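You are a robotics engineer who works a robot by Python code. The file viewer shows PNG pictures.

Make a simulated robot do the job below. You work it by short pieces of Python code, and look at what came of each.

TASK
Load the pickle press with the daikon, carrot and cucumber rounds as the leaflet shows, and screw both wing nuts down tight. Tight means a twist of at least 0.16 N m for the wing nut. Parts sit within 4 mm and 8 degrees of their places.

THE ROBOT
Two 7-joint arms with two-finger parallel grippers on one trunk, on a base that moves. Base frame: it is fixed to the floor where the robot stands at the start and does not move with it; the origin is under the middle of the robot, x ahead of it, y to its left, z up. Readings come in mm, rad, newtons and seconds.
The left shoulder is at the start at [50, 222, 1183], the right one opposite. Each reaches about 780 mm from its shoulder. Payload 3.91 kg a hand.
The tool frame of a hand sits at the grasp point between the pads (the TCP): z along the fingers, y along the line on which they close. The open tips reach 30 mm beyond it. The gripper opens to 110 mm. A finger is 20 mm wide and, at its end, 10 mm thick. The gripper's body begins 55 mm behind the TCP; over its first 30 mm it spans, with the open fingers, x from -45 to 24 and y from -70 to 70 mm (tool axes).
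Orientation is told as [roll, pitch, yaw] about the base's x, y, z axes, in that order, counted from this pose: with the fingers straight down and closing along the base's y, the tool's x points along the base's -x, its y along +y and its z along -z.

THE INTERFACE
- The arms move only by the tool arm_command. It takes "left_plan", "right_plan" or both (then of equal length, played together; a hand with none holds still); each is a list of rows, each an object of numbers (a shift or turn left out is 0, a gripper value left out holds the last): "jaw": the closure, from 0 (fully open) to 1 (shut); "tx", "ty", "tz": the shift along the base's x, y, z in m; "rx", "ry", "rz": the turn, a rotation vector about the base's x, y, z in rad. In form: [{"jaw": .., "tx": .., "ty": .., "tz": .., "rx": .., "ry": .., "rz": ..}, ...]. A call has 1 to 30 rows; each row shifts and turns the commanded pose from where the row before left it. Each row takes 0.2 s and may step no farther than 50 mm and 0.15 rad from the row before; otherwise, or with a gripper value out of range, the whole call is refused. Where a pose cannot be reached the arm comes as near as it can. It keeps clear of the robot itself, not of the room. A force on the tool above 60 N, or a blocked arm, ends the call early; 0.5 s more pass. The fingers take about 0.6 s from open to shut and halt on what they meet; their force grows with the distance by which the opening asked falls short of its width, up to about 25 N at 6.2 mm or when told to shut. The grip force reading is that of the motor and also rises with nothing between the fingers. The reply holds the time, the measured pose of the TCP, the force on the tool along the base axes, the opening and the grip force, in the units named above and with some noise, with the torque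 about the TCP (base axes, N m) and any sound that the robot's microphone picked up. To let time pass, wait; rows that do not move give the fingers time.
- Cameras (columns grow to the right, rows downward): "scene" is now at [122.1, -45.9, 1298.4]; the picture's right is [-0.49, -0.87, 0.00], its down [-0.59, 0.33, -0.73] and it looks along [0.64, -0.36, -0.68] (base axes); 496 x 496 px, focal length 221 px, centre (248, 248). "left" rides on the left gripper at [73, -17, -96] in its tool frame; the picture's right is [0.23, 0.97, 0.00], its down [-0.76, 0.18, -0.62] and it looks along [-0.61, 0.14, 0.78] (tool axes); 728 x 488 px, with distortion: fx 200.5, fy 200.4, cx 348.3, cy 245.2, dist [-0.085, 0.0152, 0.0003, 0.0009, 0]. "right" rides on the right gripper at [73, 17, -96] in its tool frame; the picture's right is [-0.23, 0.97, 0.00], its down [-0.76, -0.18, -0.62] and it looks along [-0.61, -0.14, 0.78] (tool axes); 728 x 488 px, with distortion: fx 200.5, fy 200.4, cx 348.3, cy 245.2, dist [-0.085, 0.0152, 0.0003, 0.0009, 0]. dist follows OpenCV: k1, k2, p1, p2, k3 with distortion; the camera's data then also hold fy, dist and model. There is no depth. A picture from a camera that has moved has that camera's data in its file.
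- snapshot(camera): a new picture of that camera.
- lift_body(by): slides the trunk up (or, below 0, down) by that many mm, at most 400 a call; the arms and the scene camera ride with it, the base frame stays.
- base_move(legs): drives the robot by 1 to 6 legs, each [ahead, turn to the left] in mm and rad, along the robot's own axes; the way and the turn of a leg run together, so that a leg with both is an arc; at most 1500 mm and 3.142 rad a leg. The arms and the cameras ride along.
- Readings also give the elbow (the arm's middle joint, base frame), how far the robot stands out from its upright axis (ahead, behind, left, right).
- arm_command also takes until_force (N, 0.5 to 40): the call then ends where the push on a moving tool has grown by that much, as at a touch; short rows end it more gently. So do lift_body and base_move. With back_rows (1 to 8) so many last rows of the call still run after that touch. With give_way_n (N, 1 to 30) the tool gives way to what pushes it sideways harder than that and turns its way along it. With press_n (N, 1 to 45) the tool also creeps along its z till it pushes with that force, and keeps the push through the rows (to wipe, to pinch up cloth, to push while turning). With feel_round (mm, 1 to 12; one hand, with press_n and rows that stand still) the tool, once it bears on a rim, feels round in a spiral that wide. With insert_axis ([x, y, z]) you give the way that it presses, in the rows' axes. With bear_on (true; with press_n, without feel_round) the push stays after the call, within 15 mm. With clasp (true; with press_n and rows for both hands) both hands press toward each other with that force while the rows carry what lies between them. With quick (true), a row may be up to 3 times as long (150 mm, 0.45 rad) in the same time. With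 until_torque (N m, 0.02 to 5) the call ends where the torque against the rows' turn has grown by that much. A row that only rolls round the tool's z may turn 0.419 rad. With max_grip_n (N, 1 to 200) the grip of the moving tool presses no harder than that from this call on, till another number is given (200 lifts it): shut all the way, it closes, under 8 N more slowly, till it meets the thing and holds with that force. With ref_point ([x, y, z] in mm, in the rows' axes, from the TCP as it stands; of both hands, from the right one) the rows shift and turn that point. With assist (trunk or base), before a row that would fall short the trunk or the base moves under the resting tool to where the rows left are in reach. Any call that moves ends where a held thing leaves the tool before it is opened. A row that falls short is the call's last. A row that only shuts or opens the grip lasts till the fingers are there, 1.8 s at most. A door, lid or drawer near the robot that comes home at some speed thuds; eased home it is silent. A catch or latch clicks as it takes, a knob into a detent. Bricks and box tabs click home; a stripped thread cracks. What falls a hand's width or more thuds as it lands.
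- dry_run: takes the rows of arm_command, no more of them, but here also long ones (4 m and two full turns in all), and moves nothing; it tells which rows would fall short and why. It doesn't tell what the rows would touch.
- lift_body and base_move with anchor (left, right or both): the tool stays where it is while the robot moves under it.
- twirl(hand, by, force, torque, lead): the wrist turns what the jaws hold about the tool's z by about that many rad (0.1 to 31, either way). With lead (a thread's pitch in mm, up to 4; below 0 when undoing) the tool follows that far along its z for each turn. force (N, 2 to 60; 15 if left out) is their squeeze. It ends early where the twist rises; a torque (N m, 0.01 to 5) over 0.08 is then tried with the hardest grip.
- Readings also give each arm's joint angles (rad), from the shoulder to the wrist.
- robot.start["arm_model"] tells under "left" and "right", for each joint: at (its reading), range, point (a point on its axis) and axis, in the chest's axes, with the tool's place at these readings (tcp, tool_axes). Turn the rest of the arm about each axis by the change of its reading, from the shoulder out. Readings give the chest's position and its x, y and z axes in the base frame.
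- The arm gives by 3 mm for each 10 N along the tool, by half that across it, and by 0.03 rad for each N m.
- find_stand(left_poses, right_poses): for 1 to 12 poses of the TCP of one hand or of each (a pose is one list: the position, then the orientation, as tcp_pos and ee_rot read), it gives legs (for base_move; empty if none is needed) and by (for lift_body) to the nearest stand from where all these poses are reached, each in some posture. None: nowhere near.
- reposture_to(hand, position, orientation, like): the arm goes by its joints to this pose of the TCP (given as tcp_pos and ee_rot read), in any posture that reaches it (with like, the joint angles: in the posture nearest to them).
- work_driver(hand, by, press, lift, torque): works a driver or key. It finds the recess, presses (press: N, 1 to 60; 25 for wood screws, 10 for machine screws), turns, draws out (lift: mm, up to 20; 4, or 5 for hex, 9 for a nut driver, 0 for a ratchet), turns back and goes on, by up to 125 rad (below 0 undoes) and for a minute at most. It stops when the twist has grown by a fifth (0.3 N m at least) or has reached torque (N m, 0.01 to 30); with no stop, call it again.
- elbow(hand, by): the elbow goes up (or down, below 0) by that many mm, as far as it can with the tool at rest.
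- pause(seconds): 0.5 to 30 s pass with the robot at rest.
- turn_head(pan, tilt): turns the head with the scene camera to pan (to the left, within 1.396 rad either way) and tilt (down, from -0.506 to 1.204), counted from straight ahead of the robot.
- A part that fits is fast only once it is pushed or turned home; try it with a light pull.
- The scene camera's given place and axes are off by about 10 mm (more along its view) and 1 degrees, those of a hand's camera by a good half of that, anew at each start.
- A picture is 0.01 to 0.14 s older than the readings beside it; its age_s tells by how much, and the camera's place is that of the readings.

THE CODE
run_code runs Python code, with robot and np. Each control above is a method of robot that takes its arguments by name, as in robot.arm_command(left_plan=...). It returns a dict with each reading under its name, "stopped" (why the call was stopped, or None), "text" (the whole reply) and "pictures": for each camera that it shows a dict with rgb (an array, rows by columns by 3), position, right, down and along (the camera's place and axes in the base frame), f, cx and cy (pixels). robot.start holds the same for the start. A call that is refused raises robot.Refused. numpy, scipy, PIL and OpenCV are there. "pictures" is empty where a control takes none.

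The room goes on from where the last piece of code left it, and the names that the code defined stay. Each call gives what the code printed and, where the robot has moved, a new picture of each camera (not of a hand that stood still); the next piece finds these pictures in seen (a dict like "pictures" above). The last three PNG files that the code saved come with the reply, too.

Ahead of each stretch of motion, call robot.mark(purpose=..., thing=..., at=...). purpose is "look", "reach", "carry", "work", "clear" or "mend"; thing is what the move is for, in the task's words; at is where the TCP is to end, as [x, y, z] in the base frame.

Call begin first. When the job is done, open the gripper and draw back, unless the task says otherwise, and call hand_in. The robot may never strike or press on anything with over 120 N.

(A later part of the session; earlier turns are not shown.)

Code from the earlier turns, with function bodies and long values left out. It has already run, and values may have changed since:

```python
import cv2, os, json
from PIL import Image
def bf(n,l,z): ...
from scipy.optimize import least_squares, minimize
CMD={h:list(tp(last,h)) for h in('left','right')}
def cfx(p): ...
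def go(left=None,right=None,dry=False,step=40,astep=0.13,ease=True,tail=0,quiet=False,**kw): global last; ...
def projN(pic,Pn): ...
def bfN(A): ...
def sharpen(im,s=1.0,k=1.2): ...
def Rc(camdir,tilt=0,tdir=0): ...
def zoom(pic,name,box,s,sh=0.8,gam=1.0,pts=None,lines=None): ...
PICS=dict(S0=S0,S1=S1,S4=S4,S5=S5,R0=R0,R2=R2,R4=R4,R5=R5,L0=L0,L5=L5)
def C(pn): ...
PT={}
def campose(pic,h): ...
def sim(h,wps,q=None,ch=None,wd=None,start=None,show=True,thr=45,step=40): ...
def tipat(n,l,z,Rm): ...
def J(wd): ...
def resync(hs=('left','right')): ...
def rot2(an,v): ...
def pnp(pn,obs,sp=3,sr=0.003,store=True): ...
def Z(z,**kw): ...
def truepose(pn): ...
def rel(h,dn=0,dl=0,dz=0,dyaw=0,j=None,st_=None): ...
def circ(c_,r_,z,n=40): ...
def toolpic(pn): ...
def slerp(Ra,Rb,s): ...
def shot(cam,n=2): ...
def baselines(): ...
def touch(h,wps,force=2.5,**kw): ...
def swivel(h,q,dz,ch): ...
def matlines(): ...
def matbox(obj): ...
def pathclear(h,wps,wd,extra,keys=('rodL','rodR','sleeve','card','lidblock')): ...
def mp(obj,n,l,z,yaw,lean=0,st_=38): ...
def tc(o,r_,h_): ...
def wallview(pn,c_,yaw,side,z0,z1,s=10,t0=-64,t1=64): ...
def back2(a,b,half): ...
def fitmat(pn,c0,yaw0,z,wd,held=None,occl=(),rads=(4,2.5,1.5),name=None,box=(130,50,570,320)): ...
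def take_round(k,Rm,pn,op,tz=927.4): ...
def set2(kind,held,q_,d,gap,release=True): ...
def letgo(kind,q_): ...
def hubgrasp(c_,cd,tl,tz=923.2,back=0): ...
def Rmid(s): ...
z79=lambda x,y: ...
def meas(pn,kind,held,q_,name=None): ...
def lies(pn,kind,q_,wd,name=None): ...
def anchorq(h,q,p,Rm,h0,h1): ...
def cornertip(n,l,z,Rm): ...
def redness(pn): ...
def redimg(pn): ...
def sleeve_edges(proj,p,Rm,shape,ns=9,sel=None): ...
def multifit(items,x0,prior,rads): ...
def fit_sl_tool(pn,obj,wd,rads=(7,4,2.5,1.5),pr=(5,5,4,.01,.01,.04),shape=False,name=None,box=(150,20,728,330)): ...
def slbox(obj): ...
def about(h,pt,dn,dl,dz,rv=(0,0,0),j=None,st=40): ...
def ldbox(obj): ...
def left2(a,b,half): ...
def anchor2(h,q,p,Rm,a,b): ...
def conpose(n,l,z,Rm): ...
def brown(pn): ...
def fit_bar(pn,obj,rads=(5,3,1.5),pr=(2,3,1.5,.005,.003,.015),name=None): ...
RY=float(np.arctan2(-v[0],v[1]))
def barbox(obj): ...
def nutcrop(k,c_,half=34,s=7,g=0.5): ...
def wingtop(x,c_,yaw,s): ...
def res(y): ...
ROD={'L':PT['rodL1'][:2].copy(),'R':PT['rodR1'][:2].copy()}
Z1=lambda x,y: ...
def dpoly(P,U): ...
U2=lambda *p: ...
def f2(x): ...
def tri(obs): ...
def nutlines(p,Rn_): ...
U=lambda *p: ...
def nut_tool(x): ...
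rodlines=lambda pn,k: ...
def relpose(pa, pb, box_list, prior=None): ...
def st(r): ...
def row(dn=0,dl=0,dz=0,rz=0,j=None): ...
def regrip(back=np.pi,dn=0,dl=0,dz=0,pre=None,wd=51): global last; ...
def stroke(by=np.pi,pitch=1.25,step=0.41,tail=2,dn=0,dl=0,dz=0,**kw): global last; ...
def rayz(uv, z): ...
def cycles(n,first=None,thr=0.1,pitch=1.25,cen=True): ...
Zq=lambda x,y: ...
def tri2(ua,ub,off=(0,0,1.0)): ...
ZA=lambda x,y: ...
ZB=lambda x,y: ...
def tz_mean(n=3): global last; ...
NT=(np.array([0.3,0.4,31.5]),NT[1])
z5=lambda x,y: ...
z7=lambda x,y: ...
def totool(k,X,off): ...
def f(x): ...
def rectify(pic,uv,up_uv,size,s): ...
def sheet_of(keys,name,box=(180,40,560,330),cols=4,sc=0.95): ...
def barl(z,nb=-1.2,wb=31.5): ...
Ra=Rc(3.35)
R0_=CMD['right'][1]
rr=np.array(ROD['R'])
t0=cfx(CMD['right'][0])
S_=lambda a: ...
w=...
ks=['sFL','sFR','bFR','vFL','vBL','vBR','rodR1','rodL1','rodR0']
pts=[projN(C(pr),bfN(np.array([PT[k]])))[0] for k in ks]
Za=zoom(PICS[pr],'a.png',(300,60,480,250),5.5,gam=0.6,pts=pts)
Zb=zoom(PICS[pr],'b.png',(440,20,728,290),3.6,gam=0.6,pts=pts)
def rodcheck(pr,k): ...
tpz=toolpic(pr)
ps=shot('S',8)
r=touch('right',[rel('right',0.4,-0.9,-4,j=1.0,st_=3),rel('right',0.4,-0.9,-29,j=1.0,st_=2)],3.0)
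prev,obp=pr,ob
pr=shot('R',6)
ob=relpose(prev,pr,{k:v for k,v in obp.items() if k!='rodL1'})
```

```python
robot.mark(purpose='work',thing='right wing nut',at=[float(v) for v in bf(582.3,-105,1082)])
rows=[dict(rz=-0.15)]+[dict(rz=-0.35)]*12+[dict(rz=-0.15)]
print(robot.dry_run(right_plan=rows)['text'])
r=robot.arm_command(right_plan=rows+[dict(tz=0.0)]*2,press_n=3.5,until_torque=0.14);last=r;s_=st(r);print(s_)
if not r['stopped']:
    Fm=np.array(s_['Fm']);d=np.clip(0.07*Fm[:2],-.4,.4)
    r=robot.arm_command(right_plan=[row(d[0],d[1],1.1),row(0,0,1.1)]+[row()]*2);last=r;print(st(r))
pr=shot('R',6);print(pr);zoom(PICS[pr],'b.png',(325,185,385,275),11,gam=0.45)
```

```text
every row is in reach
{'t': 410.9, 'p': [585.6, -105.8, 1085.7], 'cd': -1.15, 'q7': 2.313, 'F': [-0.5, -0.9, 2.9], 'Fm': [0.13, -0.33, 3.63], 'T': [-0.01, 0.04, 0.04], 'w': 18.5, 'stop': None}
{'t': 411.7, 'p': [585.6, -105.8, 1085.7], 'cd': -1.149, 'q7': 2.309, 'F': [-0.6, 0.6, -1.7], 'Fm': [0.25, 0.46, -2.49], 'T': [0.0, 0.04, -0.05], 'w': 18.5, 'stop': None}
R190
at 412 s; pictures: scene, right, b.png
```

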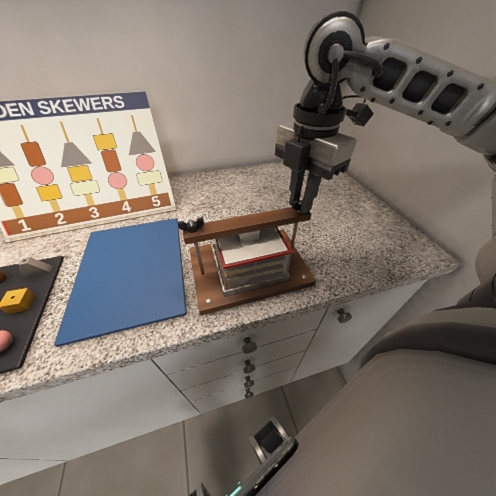

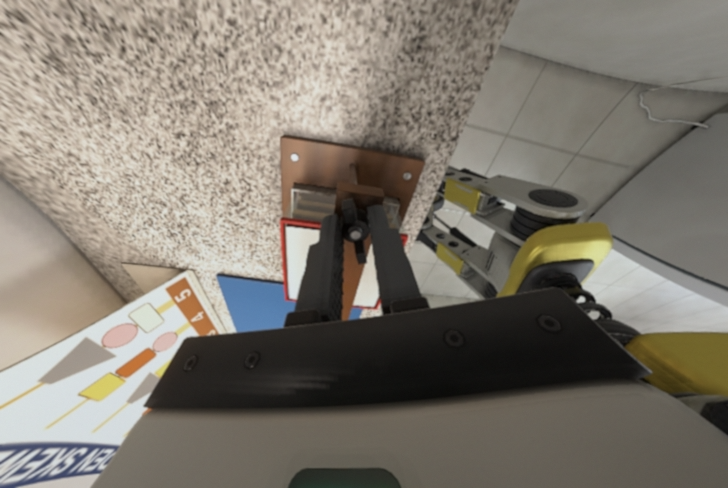

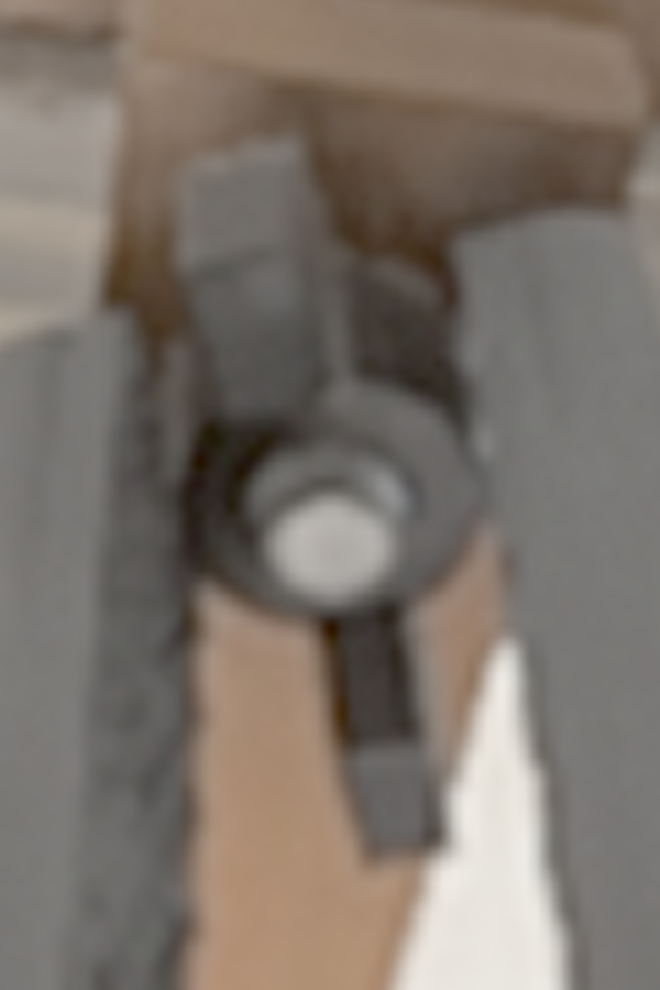

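```python
r=cycles(6,dict(pre=row(0,0,-0.7),dz=1.0))
pr=shot('R',6);print(pr);zoom(PICS[pr],'b.png',(325,185,385,275),11,gam=0.45)
```

```text
{'t': 416.9, 'p': [583.6, -104.4, 1085.5], 'cd': -1.145, 'q7': 2.311, 'F': [0.5, 2.0, -0.4], 'Fm': [0.45, 2.17, 0.24], 'T': [0.02, 0.03, 0.05], 'w': 18.4, 'stop': None}
{'t': 422.2, 'p': [583.0, -104.6, 1084.8], 'cd': -1.144, 'q7': 2.304, 'F': [-0.9, 2.9, -0.4], 'Fm': [-1.91, 2.71, -0.2], 'T': [0.1, 0.01, 0.04], 'w': 18.5, 'stop': None}
{'t': 427.5, 'p': [582.6, -104.5, 1084.9], 'cd': -1.146, 'q7': 2.307, 'F': [-1.7, 2.4, 1.5], 'Fm': [-1.56, 2.32, 1.78], 'T': [0.05, 0.05, 0.03], 'w': 18.4, 'stop': None}
{'t': 432.8, 'p': [582.8, -105.0, 1084.3], 'cd': -1.147, 'q7': 2.304, 'F': [-2.8, 2.3, 1.7], 'Fm': [-2.17, 2.01, 1.86], 'T': [0.06, 0.05, 0.03], 'w': 18.5, 'stop': None}
{'t': 438.1, 'p': [582.8, -104.6, 1082.1], 'cd': -1.149, 'q7': 2.311, 'F': [-1.3, 3.4, -0.2], 'Fm': [-1.19, 3.28, 0.37], 'T': [0.08, 0.07, 0.04], 'w': 18.6, 'stop': None}
{'t': 443.6, 'p': [582.3, -106.0, 1082.5], 'cd': -1.147, 'q7': 2.309, 'F': [-2.1, 2.5, 1.6], 'Fm': [-3.1, 3.04, 2.36], 'T': [0.04, 0.01, 0.05], 'w': 18.3, 'stop': None}
R191
at 444 s; pictures: scene, right, b.png
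```

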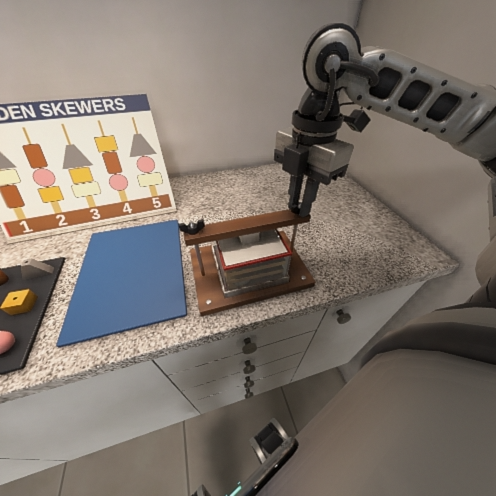

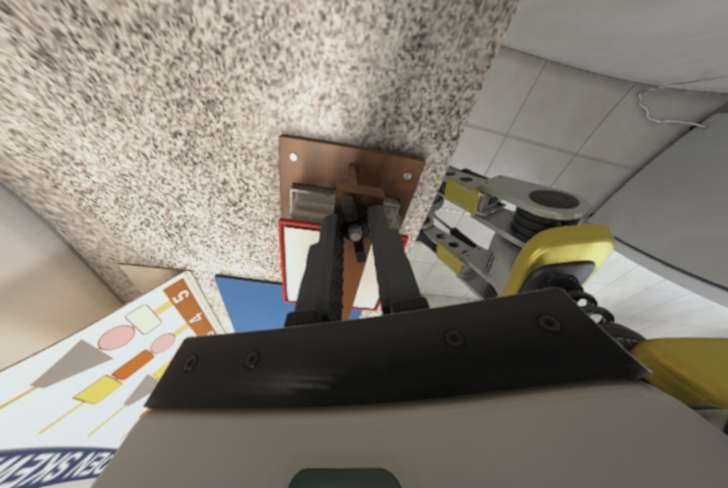

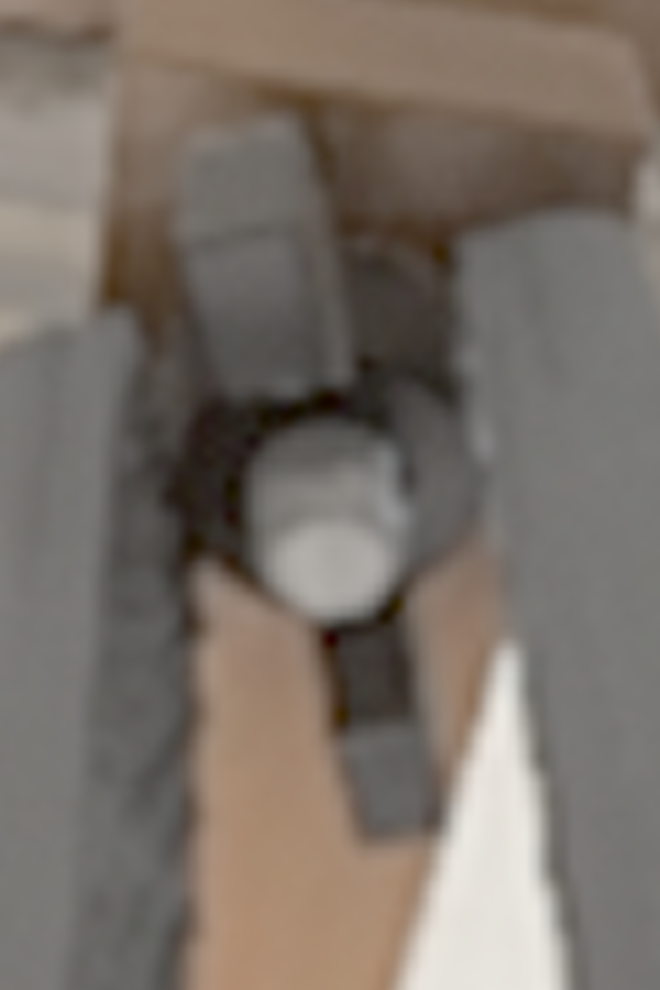

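```python
r=regrip(dn=-0.15,dl=0.15,dz=-0.8);print(st(r))
r=stroke(step=0.2,tail=0,until_torque=0.12);print(st(r))
pr=shot('R',6);print(pr);zoom(PICS[pr],'b.png',(320,180,390,275),11,gam=0.45)
```

```text
{'t': 446.8, 'p': [582.7, -104.2, 1080.2], 'cd': 2.001, 'q7': -0.838, 'F': [-0.5, -0.3, 0.5], 'Fm': None, 'T': [0.01, -0.03, -0.03], 'w': 18.7, 'stop': None}
{'t': 449.1, 'p': [582.4, -104.0, 1080.0], 'cd': 0.501, 'q7': 0.661, 'F': [-0.1, 0.0, -0.2], 'Fm': None, 'T': [0.01, 0.02, -0.02], 'w': 18.6, 'stop': 'stopped in row 10 (right hand): the torque grew by the amount asked; the commanded pose is now the measured one'}
R192
at 449 s; pictures: scene, right, b.png
```

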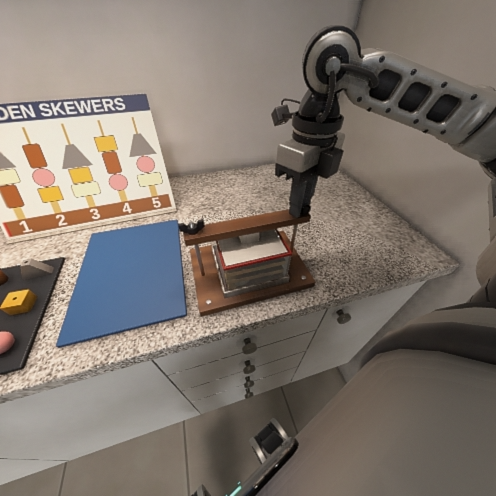

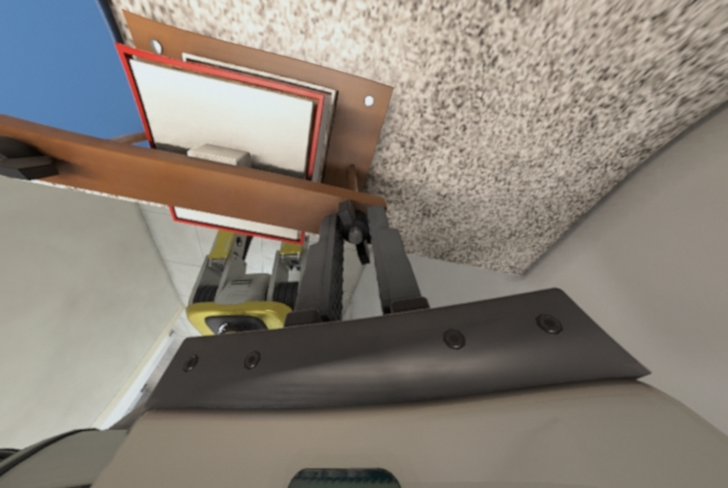

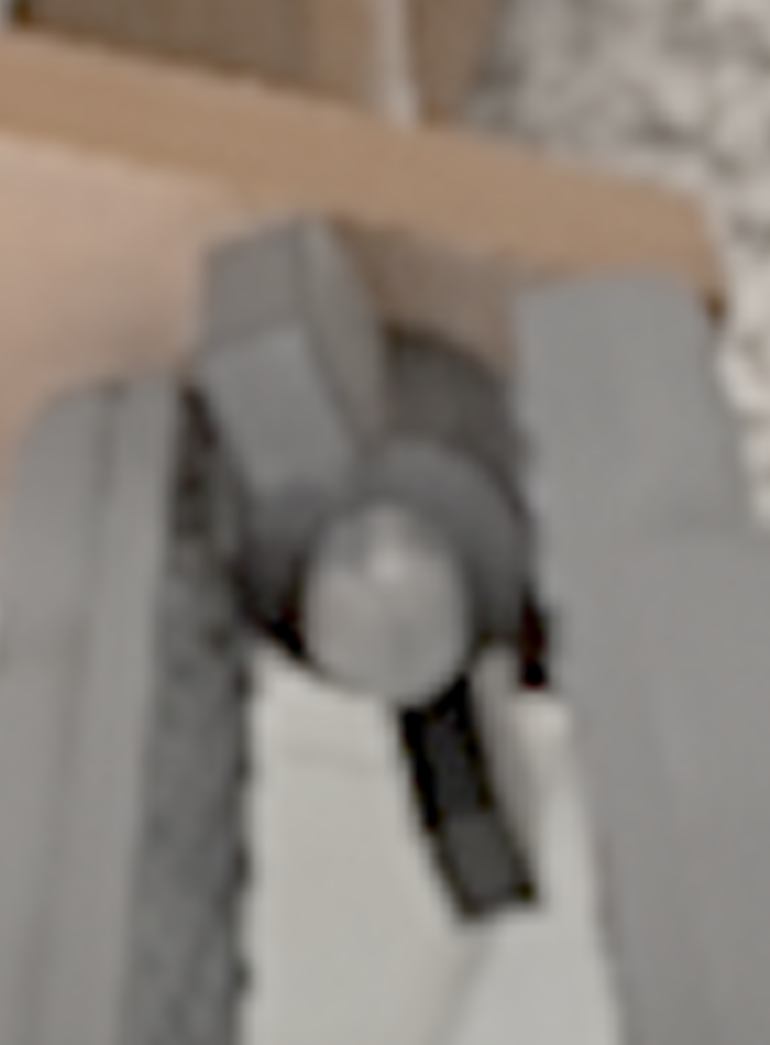

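```python
r=robot.arm_command(right_plan=[row(0,0,-0.003,-0.04)]*26,until_torque=0.27);last=r;print(st(r));print(r['text'].split('stops so far')[-1])
pr=shot('R',6);print(pr);zoom(PICS[pr],'b.png',(320,180,390,275),11,gam=0.45)
```

```text
{'t': 455.3, 'p': [582.4, -104.0, 1080.1], 'cd': -0.181, 'q7': 1.342, 'F': [0.5, 1.1, 0.2], 'Fm': None, 'T': [-0.03, -0.04, -0.18], 'w': 18.3, 'stop': 'stopped in row 18 (right hand): the torque grew by the amount asked; the commanded pose is now the measured one'}
: 1
stopped in row 18 (right hand): the torque grew by the amount asked; the commanded pose is now the measured one
R193
at 455 s; pictures: scene, right, b.png
```

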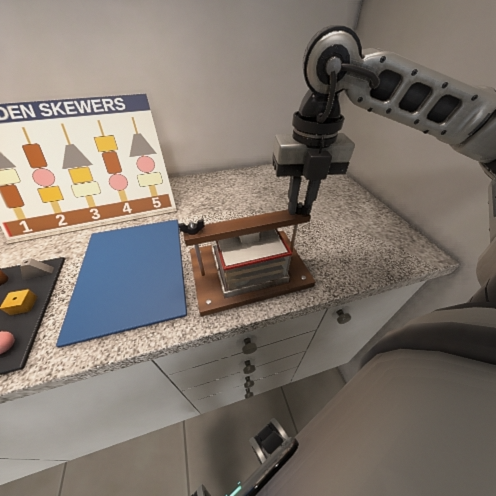

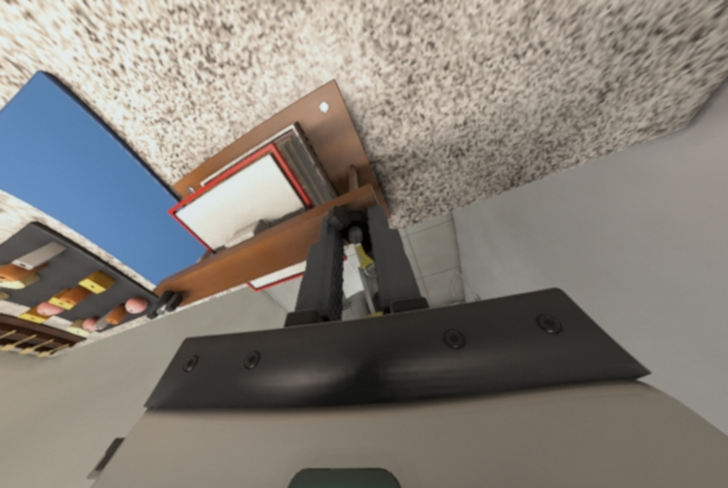

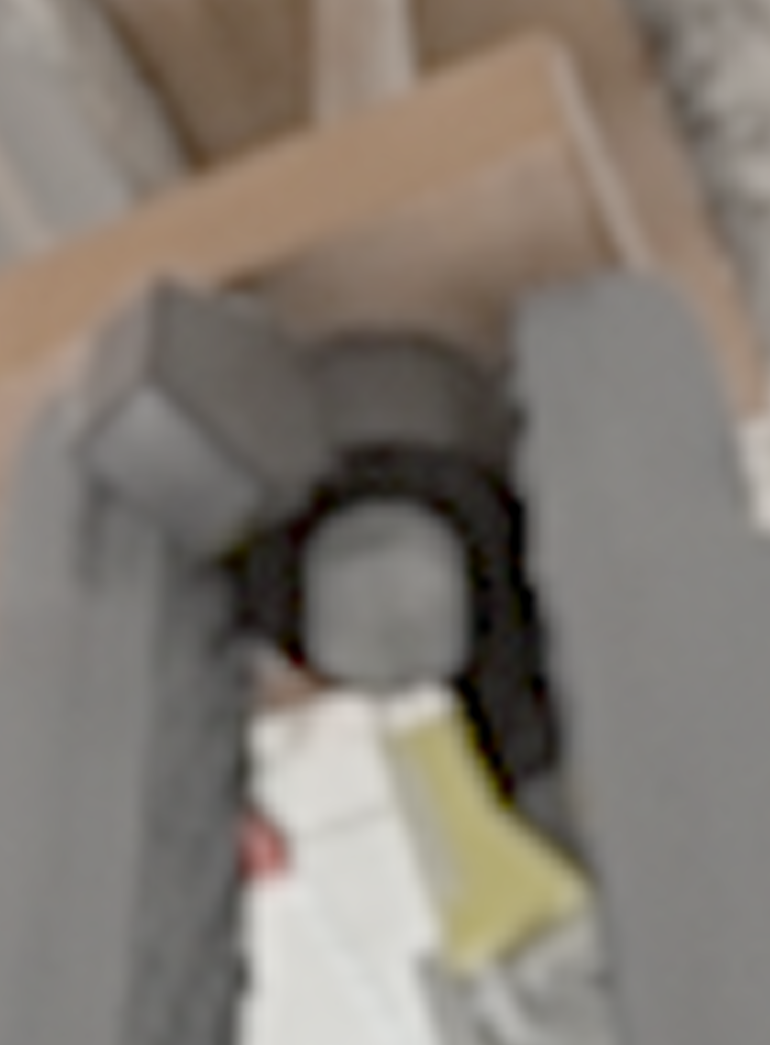

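```python
for i,a in enumerate((0.016,0.01,0.01,0.01,0.01,0.01)):
    r=robot.arm_command(right_plan=[row(0,0,0,-a),row()]);last=r;v=[r['right_ft_torque'][2]]+tz_mean(1)
    s_=st(last);print(i,v,s_['cd'],s_['q7'],s_['w'],s_['t'],r['text'].split('stops so far')[-1])
    if np.mean(v)>0.235: break
```

```text
0 [0.13, 0.17] -0.183 1.346 18.3 456.1 : 1
1 [0.26, 0.29] -0.192 1.356 18.3 456.9 : 1
at 457 s; pictures: scene
```

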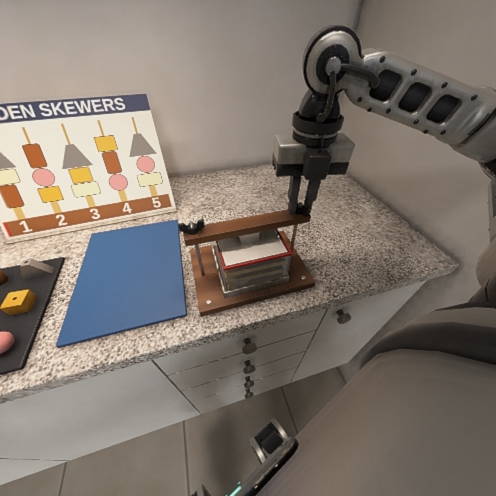

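```python
resync(['right']);R0_=CMD['right'][1];t0=cfx(CMD['right'][0]);Re=Rc(0.35)
w=[(tipat(t0[0],t0[1],1082,R0_),R0_,J(48),20),(tipat(560,-125,1112,slerp(R0_,Re,.4)),slerp(R0_,Re,.4),J(70)),(tipat(490,-215,1125,Re),Re,J(80))]
sim('right',w,thr=60,wd=44);go(right=w,dry=True)
robot.mark(purpose='clear',thing='right wing nut',at=[float(v) for v in w[-1][0]])
r=robot.arm_command(right_plan=[dict(jaw=J(44))]);last=r;print(st(r))
pR=shot('R',8);zoom(PICS[pR],'c.png',(315,175,395,275),10,gam=0.45,sh=1.0);print(pR)
r=go(right=w,tail=1)
ps=shot('S',12);Zs=zoom(PICS[ps],'a.png',(170,190,330,325),7,gam=0.7)
pr=shot('R',8);print(ps,pr)
```

```text
right 8 rows; q [ 1.68  1.78 -1.    2.27 -1.11  2.01  0.6 ] elb [ 333. -406. 1196.] maxerr 17.3 {'rodR': (19, 'tip', 0), 'sleeve': (51, 'tip', 0), 'stack': (54, 'tip', 0), 'bar': (15, 'tip', 0), 'wallR': (7, 'elbow', 7)}
8 rows: right hand would fall short: row 6, 7, 8 (row 6: joint 6 at its end (1 is at the shoulder); short by 18.0 mm and 0.052 rad; another posture of the arm reaches the last pose; with assist the robot looks for a place from which the rows are in reach)
{'t': 457.5, 'p': [582.4, -103.9, 1080.0], 'cd': -0.2, 'q7': 1.363, 'F': [-0.0, -0.2, -0.6], 'Fm': [0.01, -0.02, 0.38], 'T': [-0.01, 0.0, -0.02], 'w': 44.2, 'stop': None}
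R194
right cf [ 530.4 -158.5 1148.9] rpy [-0.006, 0.003, 3.32] F [0.3, 0.4, 0.3] T [-0.01, 0.02, -0.02] w 80.6 gf 0.1 q [2.162, 1.522, -1.566, 2.194, -1.168, 2.021, 0.941] elb [ 404. -380. 1206.]
t 459.7 chestz 1184.9 stopped None ['right hand out of reach, approached as far as the arm can: row 6 (row 6: joint 6 at its end (1 is at the shoulder); short by 17.0 mm and 0.052 rad)', "right joints allow a turn about the tool's z of: [1.92, -3.84]", 'stops so far: 1']
S195 R196
at 460 s; pictures: scene, right, c.png, a.png
```

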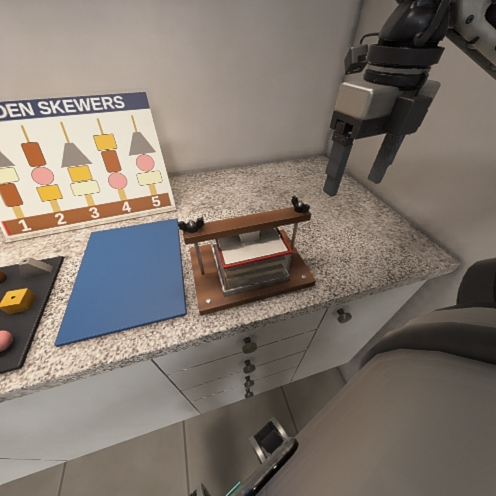

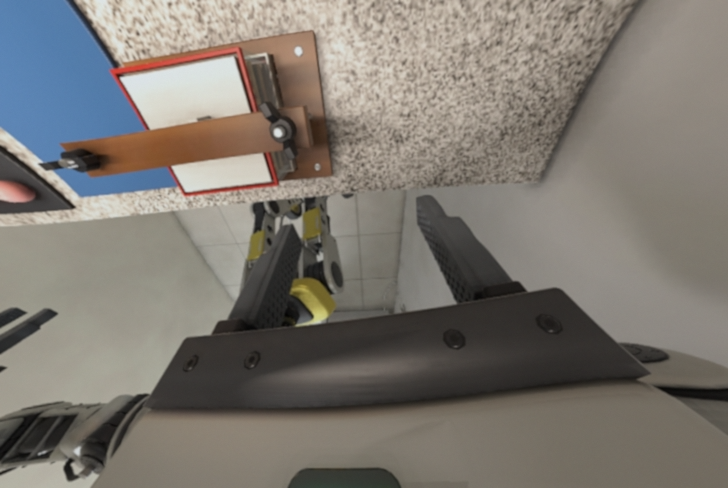

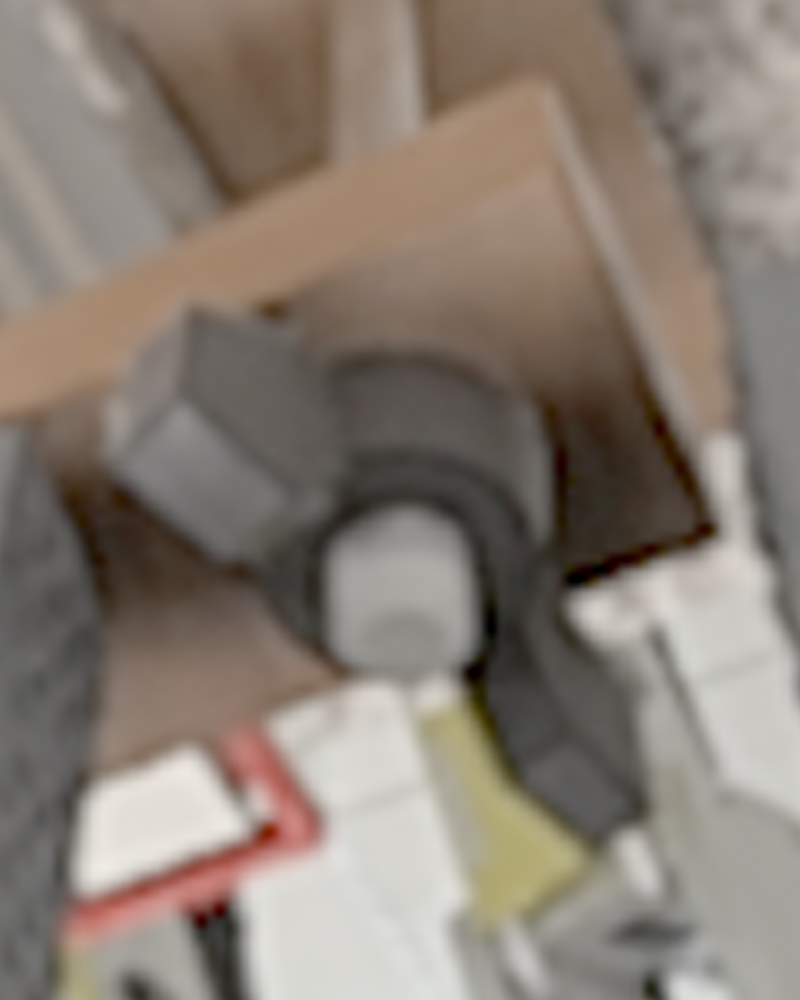

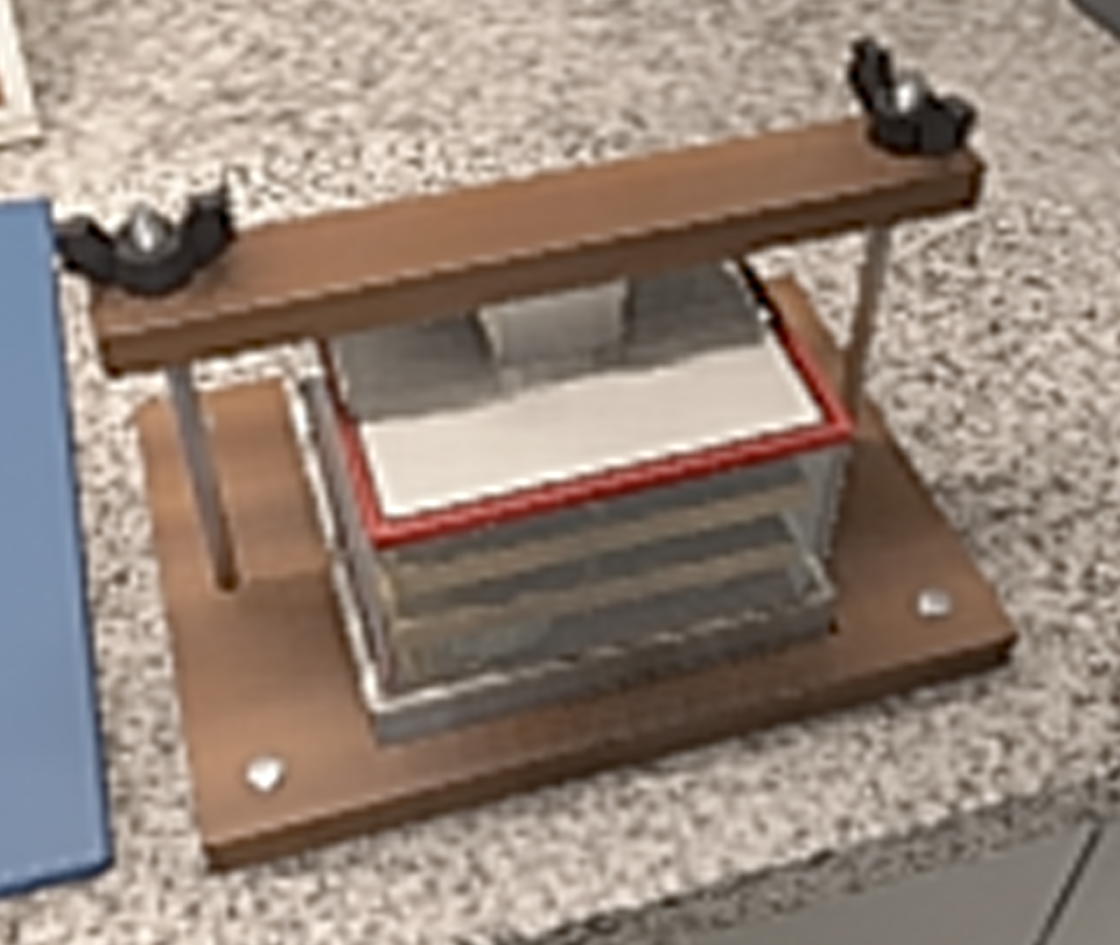

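```python
z9=lambda x,y:(325+x/10,175+y/10);z0=lambda x,y:(325+x/11,185+y/11)
O={'R189':(3.355,1086.5,dict(top=z9(307,605),cF=z9(28,215),cFb=z9(35,130))),
   'R190':(-1.149,1085.7,dict(top=z0(332,543),cF=z0(640,135),cFb=z0(622,33))),
   'R191':(-1.147,1082.5,dict(top=z0(333,570),cF=z0(648,143),cFb=z0(630,38))),
   'R192':(0.501,1081.0,dict(top=z7(388,648),cB=z7(722,295),cBb=z7(698,198))),
   'R194':(-0.2,1081.0,dict(top=z5(403,632),cB=z5(550,172),cBb=z5(538,78),cF=z5(715,535)))}
arcs={'R194':[z5(340,362),z5(400,350),z5(470,365),z5(520,400),z5(552,480)],'R192':[z7(400,328),z7(460,345),z7(500,385)]}
names=list(O);TP={k:toolpic(k) for k in names}
def f(x):
    nb,lb,zb,wb,tb,rb,zn,dz0=x[:8];res=[]
    P=dict(top=np.zeros(3),cB=np.r_[rot2(RY,(nb+wb/2,lb)),zb],cF=np.r_[rot2(RY,(nb-wb/2,lb)),zb]);P['cBb']=P['cB']-[0,0,tb];P['cFb']=P['cF']-[0,0,tb]
    for i,k in enumerate(names):
        off=x[8+3*i:11+3*i]
        for n_,u in O[k][2].items(): res+=list((projN(TP[k],totool(k,P[n_],off+[0,0,dz0]))[0]-u)/0.5)
        if k in arcs: res+=list(dpoly(projN(TP[k],totool(k,circ((0,0),rb,zn,120),off+[0,0,dz0])),np.array(arcs[k]))/0.4)
        res+=list(off/[0.5,0.5,0.8])
    return np.r_[res,(wb-31)/1.5,(rb-9.3)/0.6]
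s=least_squares(f,np.r_[0,-17,-21,31,15,9.5,-18,0,np.zeros(15)],loss='soft_l1',f_scale=1.5)
cov=np.linalg.inv(s.jac.T@s.jac);sd=np.sqrt(np.diag(cov))
print({k:(round(float(a),2),round(float(b),2)) for k,a,b in zip('nb lb zb wb tb rb zn dz0'.split(),s.x,sd)});print('gap',(s.x[6]-s.x[2]).round(2),np.sqrt(cov[6,6]+cov[2,2]-2*cov[2,6]).round(2));print(s.fun.round(1))
Zr=zoom(PICS[pr],'b.png',(30,20,350,210),4.2,gam=0.7)
zoom(PICS[ps],'c.png',(280,190,320,228),22,gam=0.55,sh=0.5)
```

```text
{'nb': (-1.18, 0.23), 'lb': (-17.73, 0.19), 'zb': (-22.1, 0.48), 'wb': (30.77, 0.38), 'tb': (14.49, 0.59), 'rb': (10.15, 0.29), 'zn': (-17.16, 0.74), 'dz0': (-1.05, 0.58)}
gap 4.94 0.8
[-0.1 -0.5 -1.1 -0.   0.9 -0.2 -1.1 -0.5 -1.   0.1  0.1  1.1 -0.7 -1.4  0.6 -0.   0.   0.1  0.2 -0.6  1.1  0.2 -1.6  1.6 -0.3  1.2  0.3 -0.1 -0.1
  0.3  0.9 -1.4 -0.5  0.6  0.2  2.3 -0.1 -0.4  0.1  0.3  1.3  0.8 -1.3 -0.6  0.4  1.  -0.7  0.2  0.1  0.   0.3  0.8  0.2 -0.1  0.4 -0.2  1.4]
at 460 s; pictures: b.png, c.png
```

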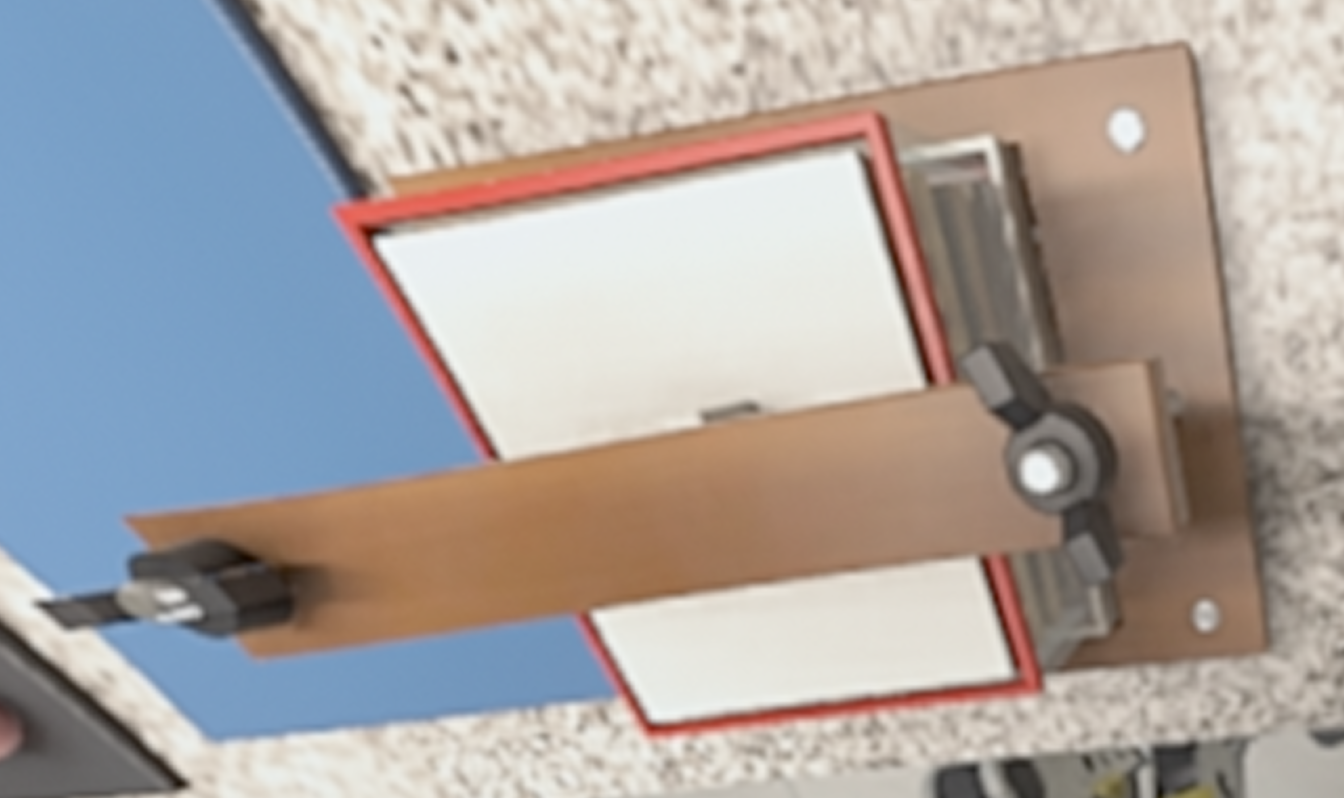

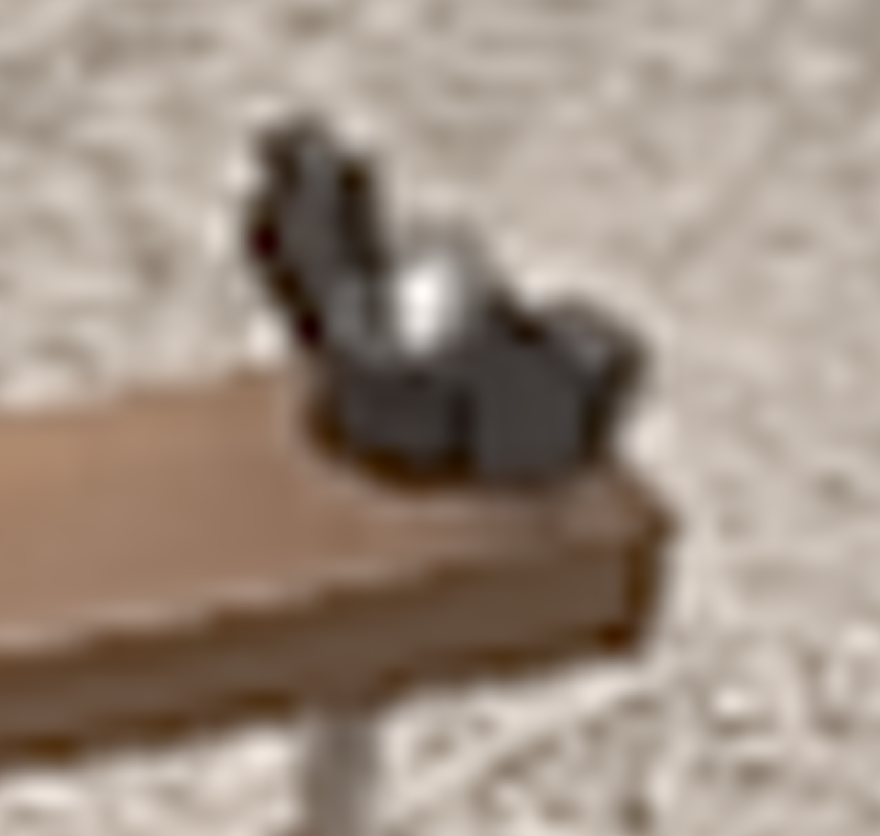

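```python
K=np.array([[200.5,0,348.3],[0,200.4,245.2],[0,0,1]]);D=np.array([-0.085,0.0152,0.0003,0.0009,0])
def vframe(uv,up_uv):
    q=cv2.undistortPoints(np.array([[uv],[up_uv]],float),K,D).reshape(2,2);d=np.c_[q,np.ones(2)];d/=np.linalg.norm(d,axis=1)[:,None]
    z=d[0];y=-(d[1]-z*(d[1]@z));y/=np.linalg.norm(y);return np.cross(y,z),y,z
x_,y_,z_=vframe((352,120),(365,240))
G=np.array([(180,188),(1238,172),(1200,695),(163,605)],float)
Pn=np.array([(g[0]-700)*x_+(g[1]-550)*y_+800*z_ for g in G]);Pn=Pn[:,:2]/Pn[:,2:]
Hc=cv2.getPerspectiveTransform(np.float32([(0,0),(5,0),(5,2.3),(0,2.3)]),np.float32(Pn))
def card2px(X,Y):
    w_=Hc[2,0]*X+Hc[2,1]*Y+Hc[2,2];a=(Hc[0,0]*X+Hc[0,1]*Y+Hc[0,2])/w_;b=(Hc[1,0]*X+Hc[1,1]*Y+Hc[1,2])/w_;r2=a*a+b*b;k=1+D[0]*r2+D[1]*r2*r2
    return 200.5*(a*k+2*D[2]*a*b+D[3]*(r2+2*a*a))+348.3,200.4*(b*k+D[2]*(r2+2*b*b)+2*D[3]*a*b)+245.2
def cardview(x0,y0,x1,y1,s,sh=0.9):
    X,Y=np.meshgrid(x0+np.arange(int((x1-x0)*s))/s,y0+np.arange(int((y1-y0)*s))/s);u,v=card2px(X,Y)
    return np.clip(cv2.remap(sharpen(PICS['R3']['rgb'],1,sh).astype(np.float32),u.astype(np.float32),v.astype(np.float32),cv2.INTER_CUBIC),0,255).astype(np.uint8)
Image.fromarray(cardview(-0.2,-0.5,5.2,3.7,250)).save('a.png')
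Image.fromarray(cardview(2.0,2.25,3.5,3.5,800)).save('b.png')
```

```text
at 460 s; pictures: a.png, b.png
```

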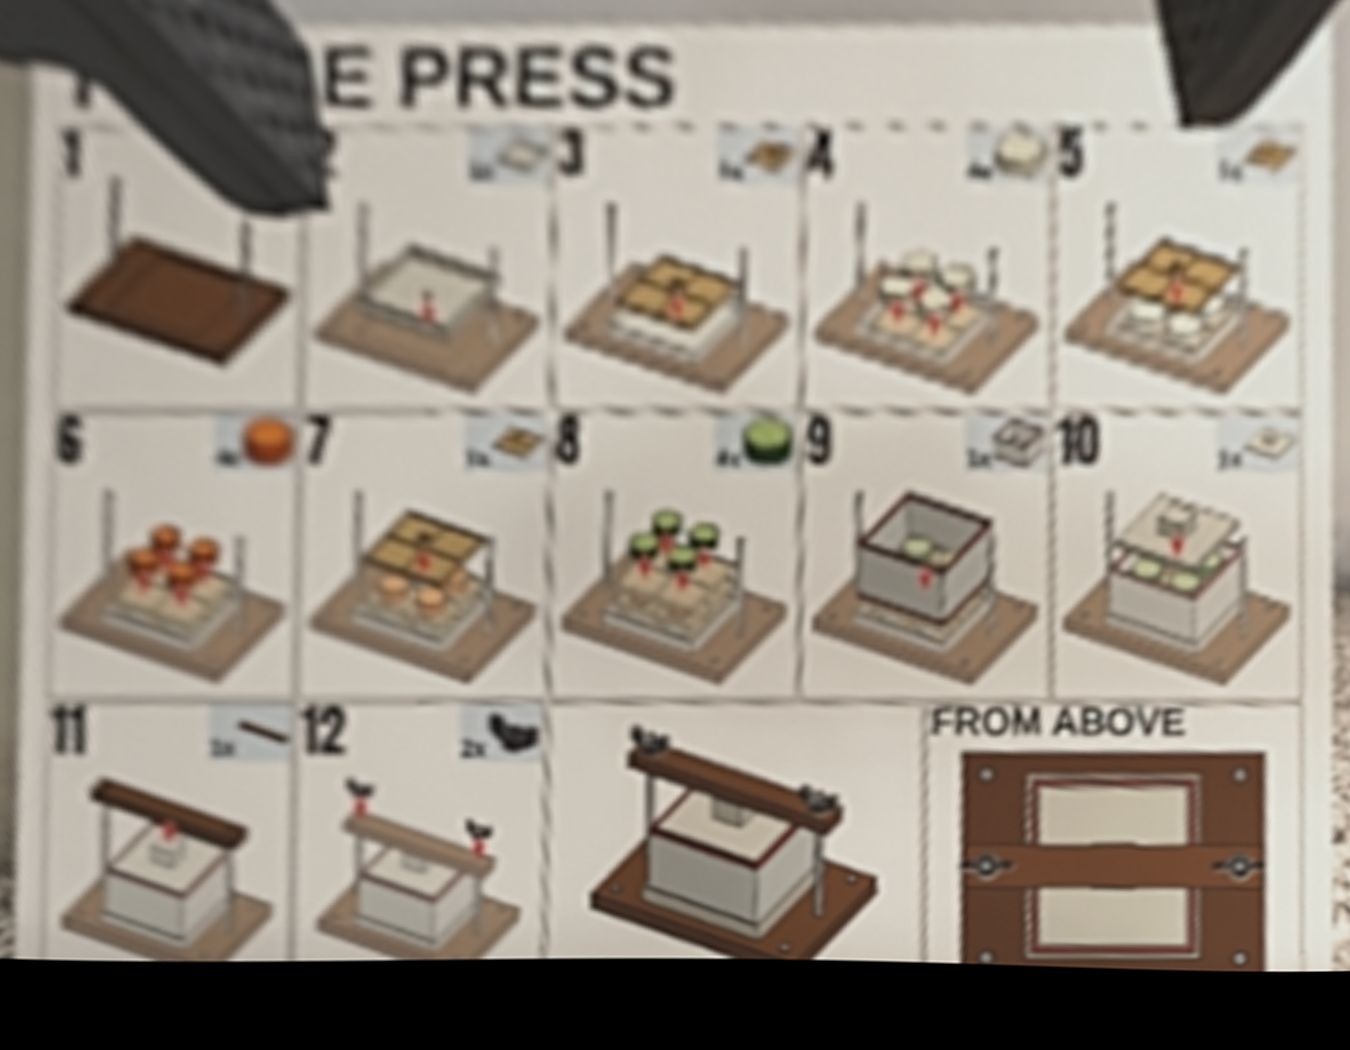

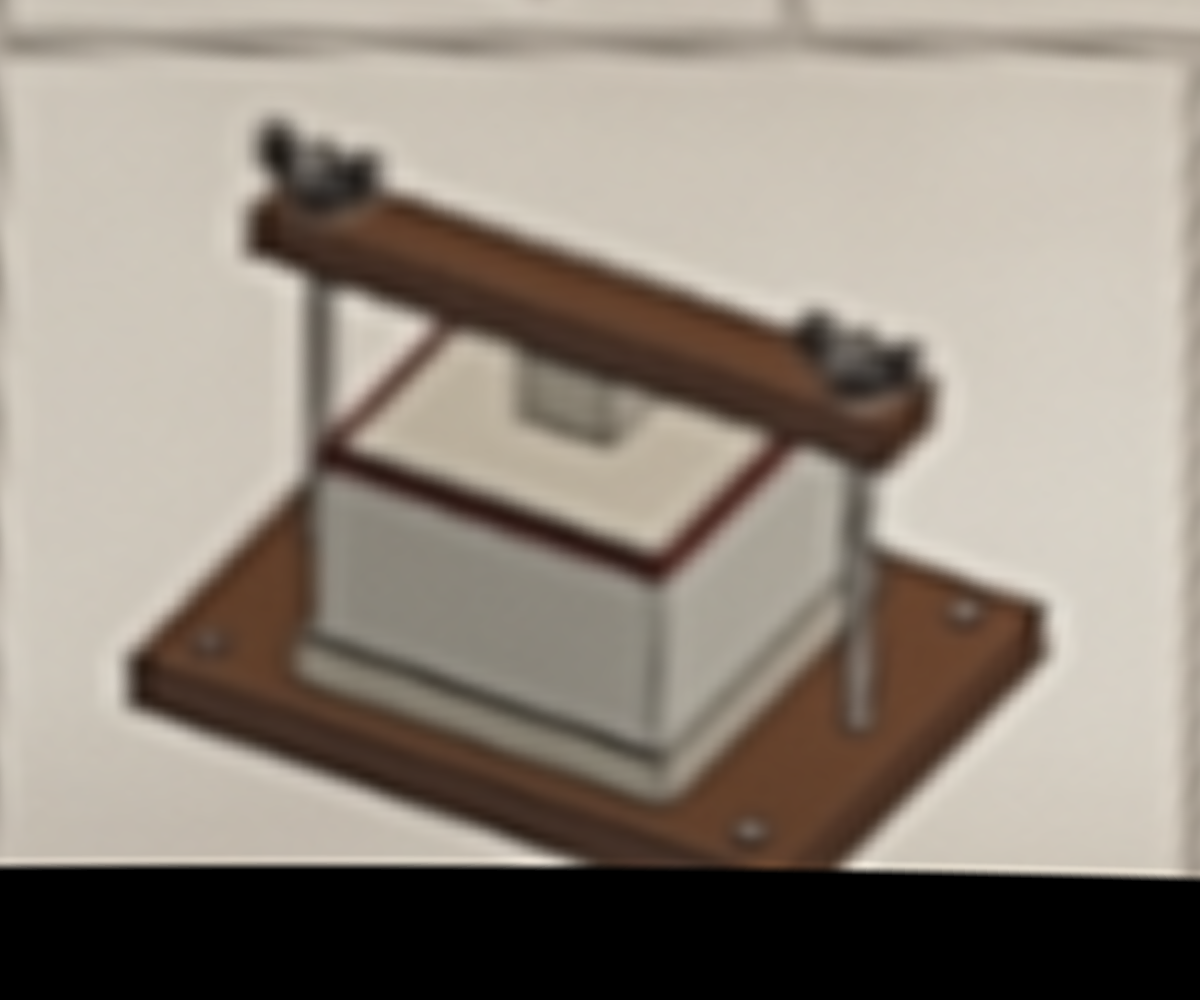

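```python
img=cardview(2.0,2.25,3.5,3.5,800,sh=0.3)
def blob(im_,c_,r_=22):
    g=im_.astype(float)[...,2];Y,X=np.mgrid[:g.shape[0],:g.shape[1]]
    for _ in range(4):
        m=(X-c_[0])**2+(Y-c_[1])**2<r_**2;w_=np.clip(g-np.percentile(g[m],40),0,None)*m;c_=((X*w_).sum()/w_.sum(),(Y*w_).sum()/w_.sum())
    return np.array(c_)
sFL,sFR,sBR=blob(img,(208,640)),blob(img,(749,830)),blob(img,(963,610));print(sFL,sFR,sBR)
el=(sFR-sFL)/199.3;en=(sBR-sFR)/135.8;o=(sFL+sBR)/2
im2=cardview(3.5,2.3,5.1,3.5,800,sh=0.3);q=[blob(im2,((a-925)*3.2,(b-700)*3.2),26) for a,b in((986,775),(1240,775),(986,957),(1240,957))];print(np.round(q,1))
kk=(((q[2]-q[0])[1]+(q[3]-q[1])[1])/135.8)/(((q[1]-q[0])[0]+(q[3]-q[2])[0])/199.3);s0=np.hypot(el[0],en[0]);se=np.hypot(el[1],en[1])/(s0*kk);vz=s0*kk*np.sqrt(1-se**2);print(kk,s0,np.degrees(np.arcsin(se)),vz)
D2=lambda n,r_,z:o+n*en+r_*el-np.array([0,(z-928.0)*vz])
def box(n,r_,z0,z1): return [[D2(n*a,r_*b,z) for a,b in((-1,-1),(-1,1),(1,1),(1,-1),(-1,-1))] for z in(z0,z1)]
def draw(name,dz):
    o_=np.clip(255*(img/255.)**0.7,0,255).astype(np.uint8).copy()
    L=box(84.5,119,910,926.4)+box(63,63,1008.5,1008.5)+box(15.4,117,1032+dz,1046.5+dz)+box(15.5,15.5,1007+dz,1007+dz)
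    for sg in(-1,1):
        L+=[[D2(9.4*np.cos(t),sg*99.6+9.4*np.sin(t),1050) for t in np.linspace(0,6.3,30)],[D2(3.5*np.cos(t),sg*99.6+3.5*np.sin(t),1068) for t in np.linspace(0,6.3,30)]]
    for l in L: cv2.polylines(o_,[np.round(np.array(l)*16).astype(np.int32)],False,(0,255,255),1,cv2.LINE_AA,4)
    Image.fromarray(o_[60:900,80:1100]).save(name)
draw('a.png',0);draw('b.png',4)
```

```text
[208.24 638.93] [750.56 828.76] [965.78 605.98]
[[ 195.9  236.8]
 [1007.   238.9]
 [ 194.2  823.4]
 [1006.2  826.1]]
1.0613525639480583 3.1490049511547493 34.58082555138836 2.751725032757813
at 460 s; pictures: a.png, b.png
```

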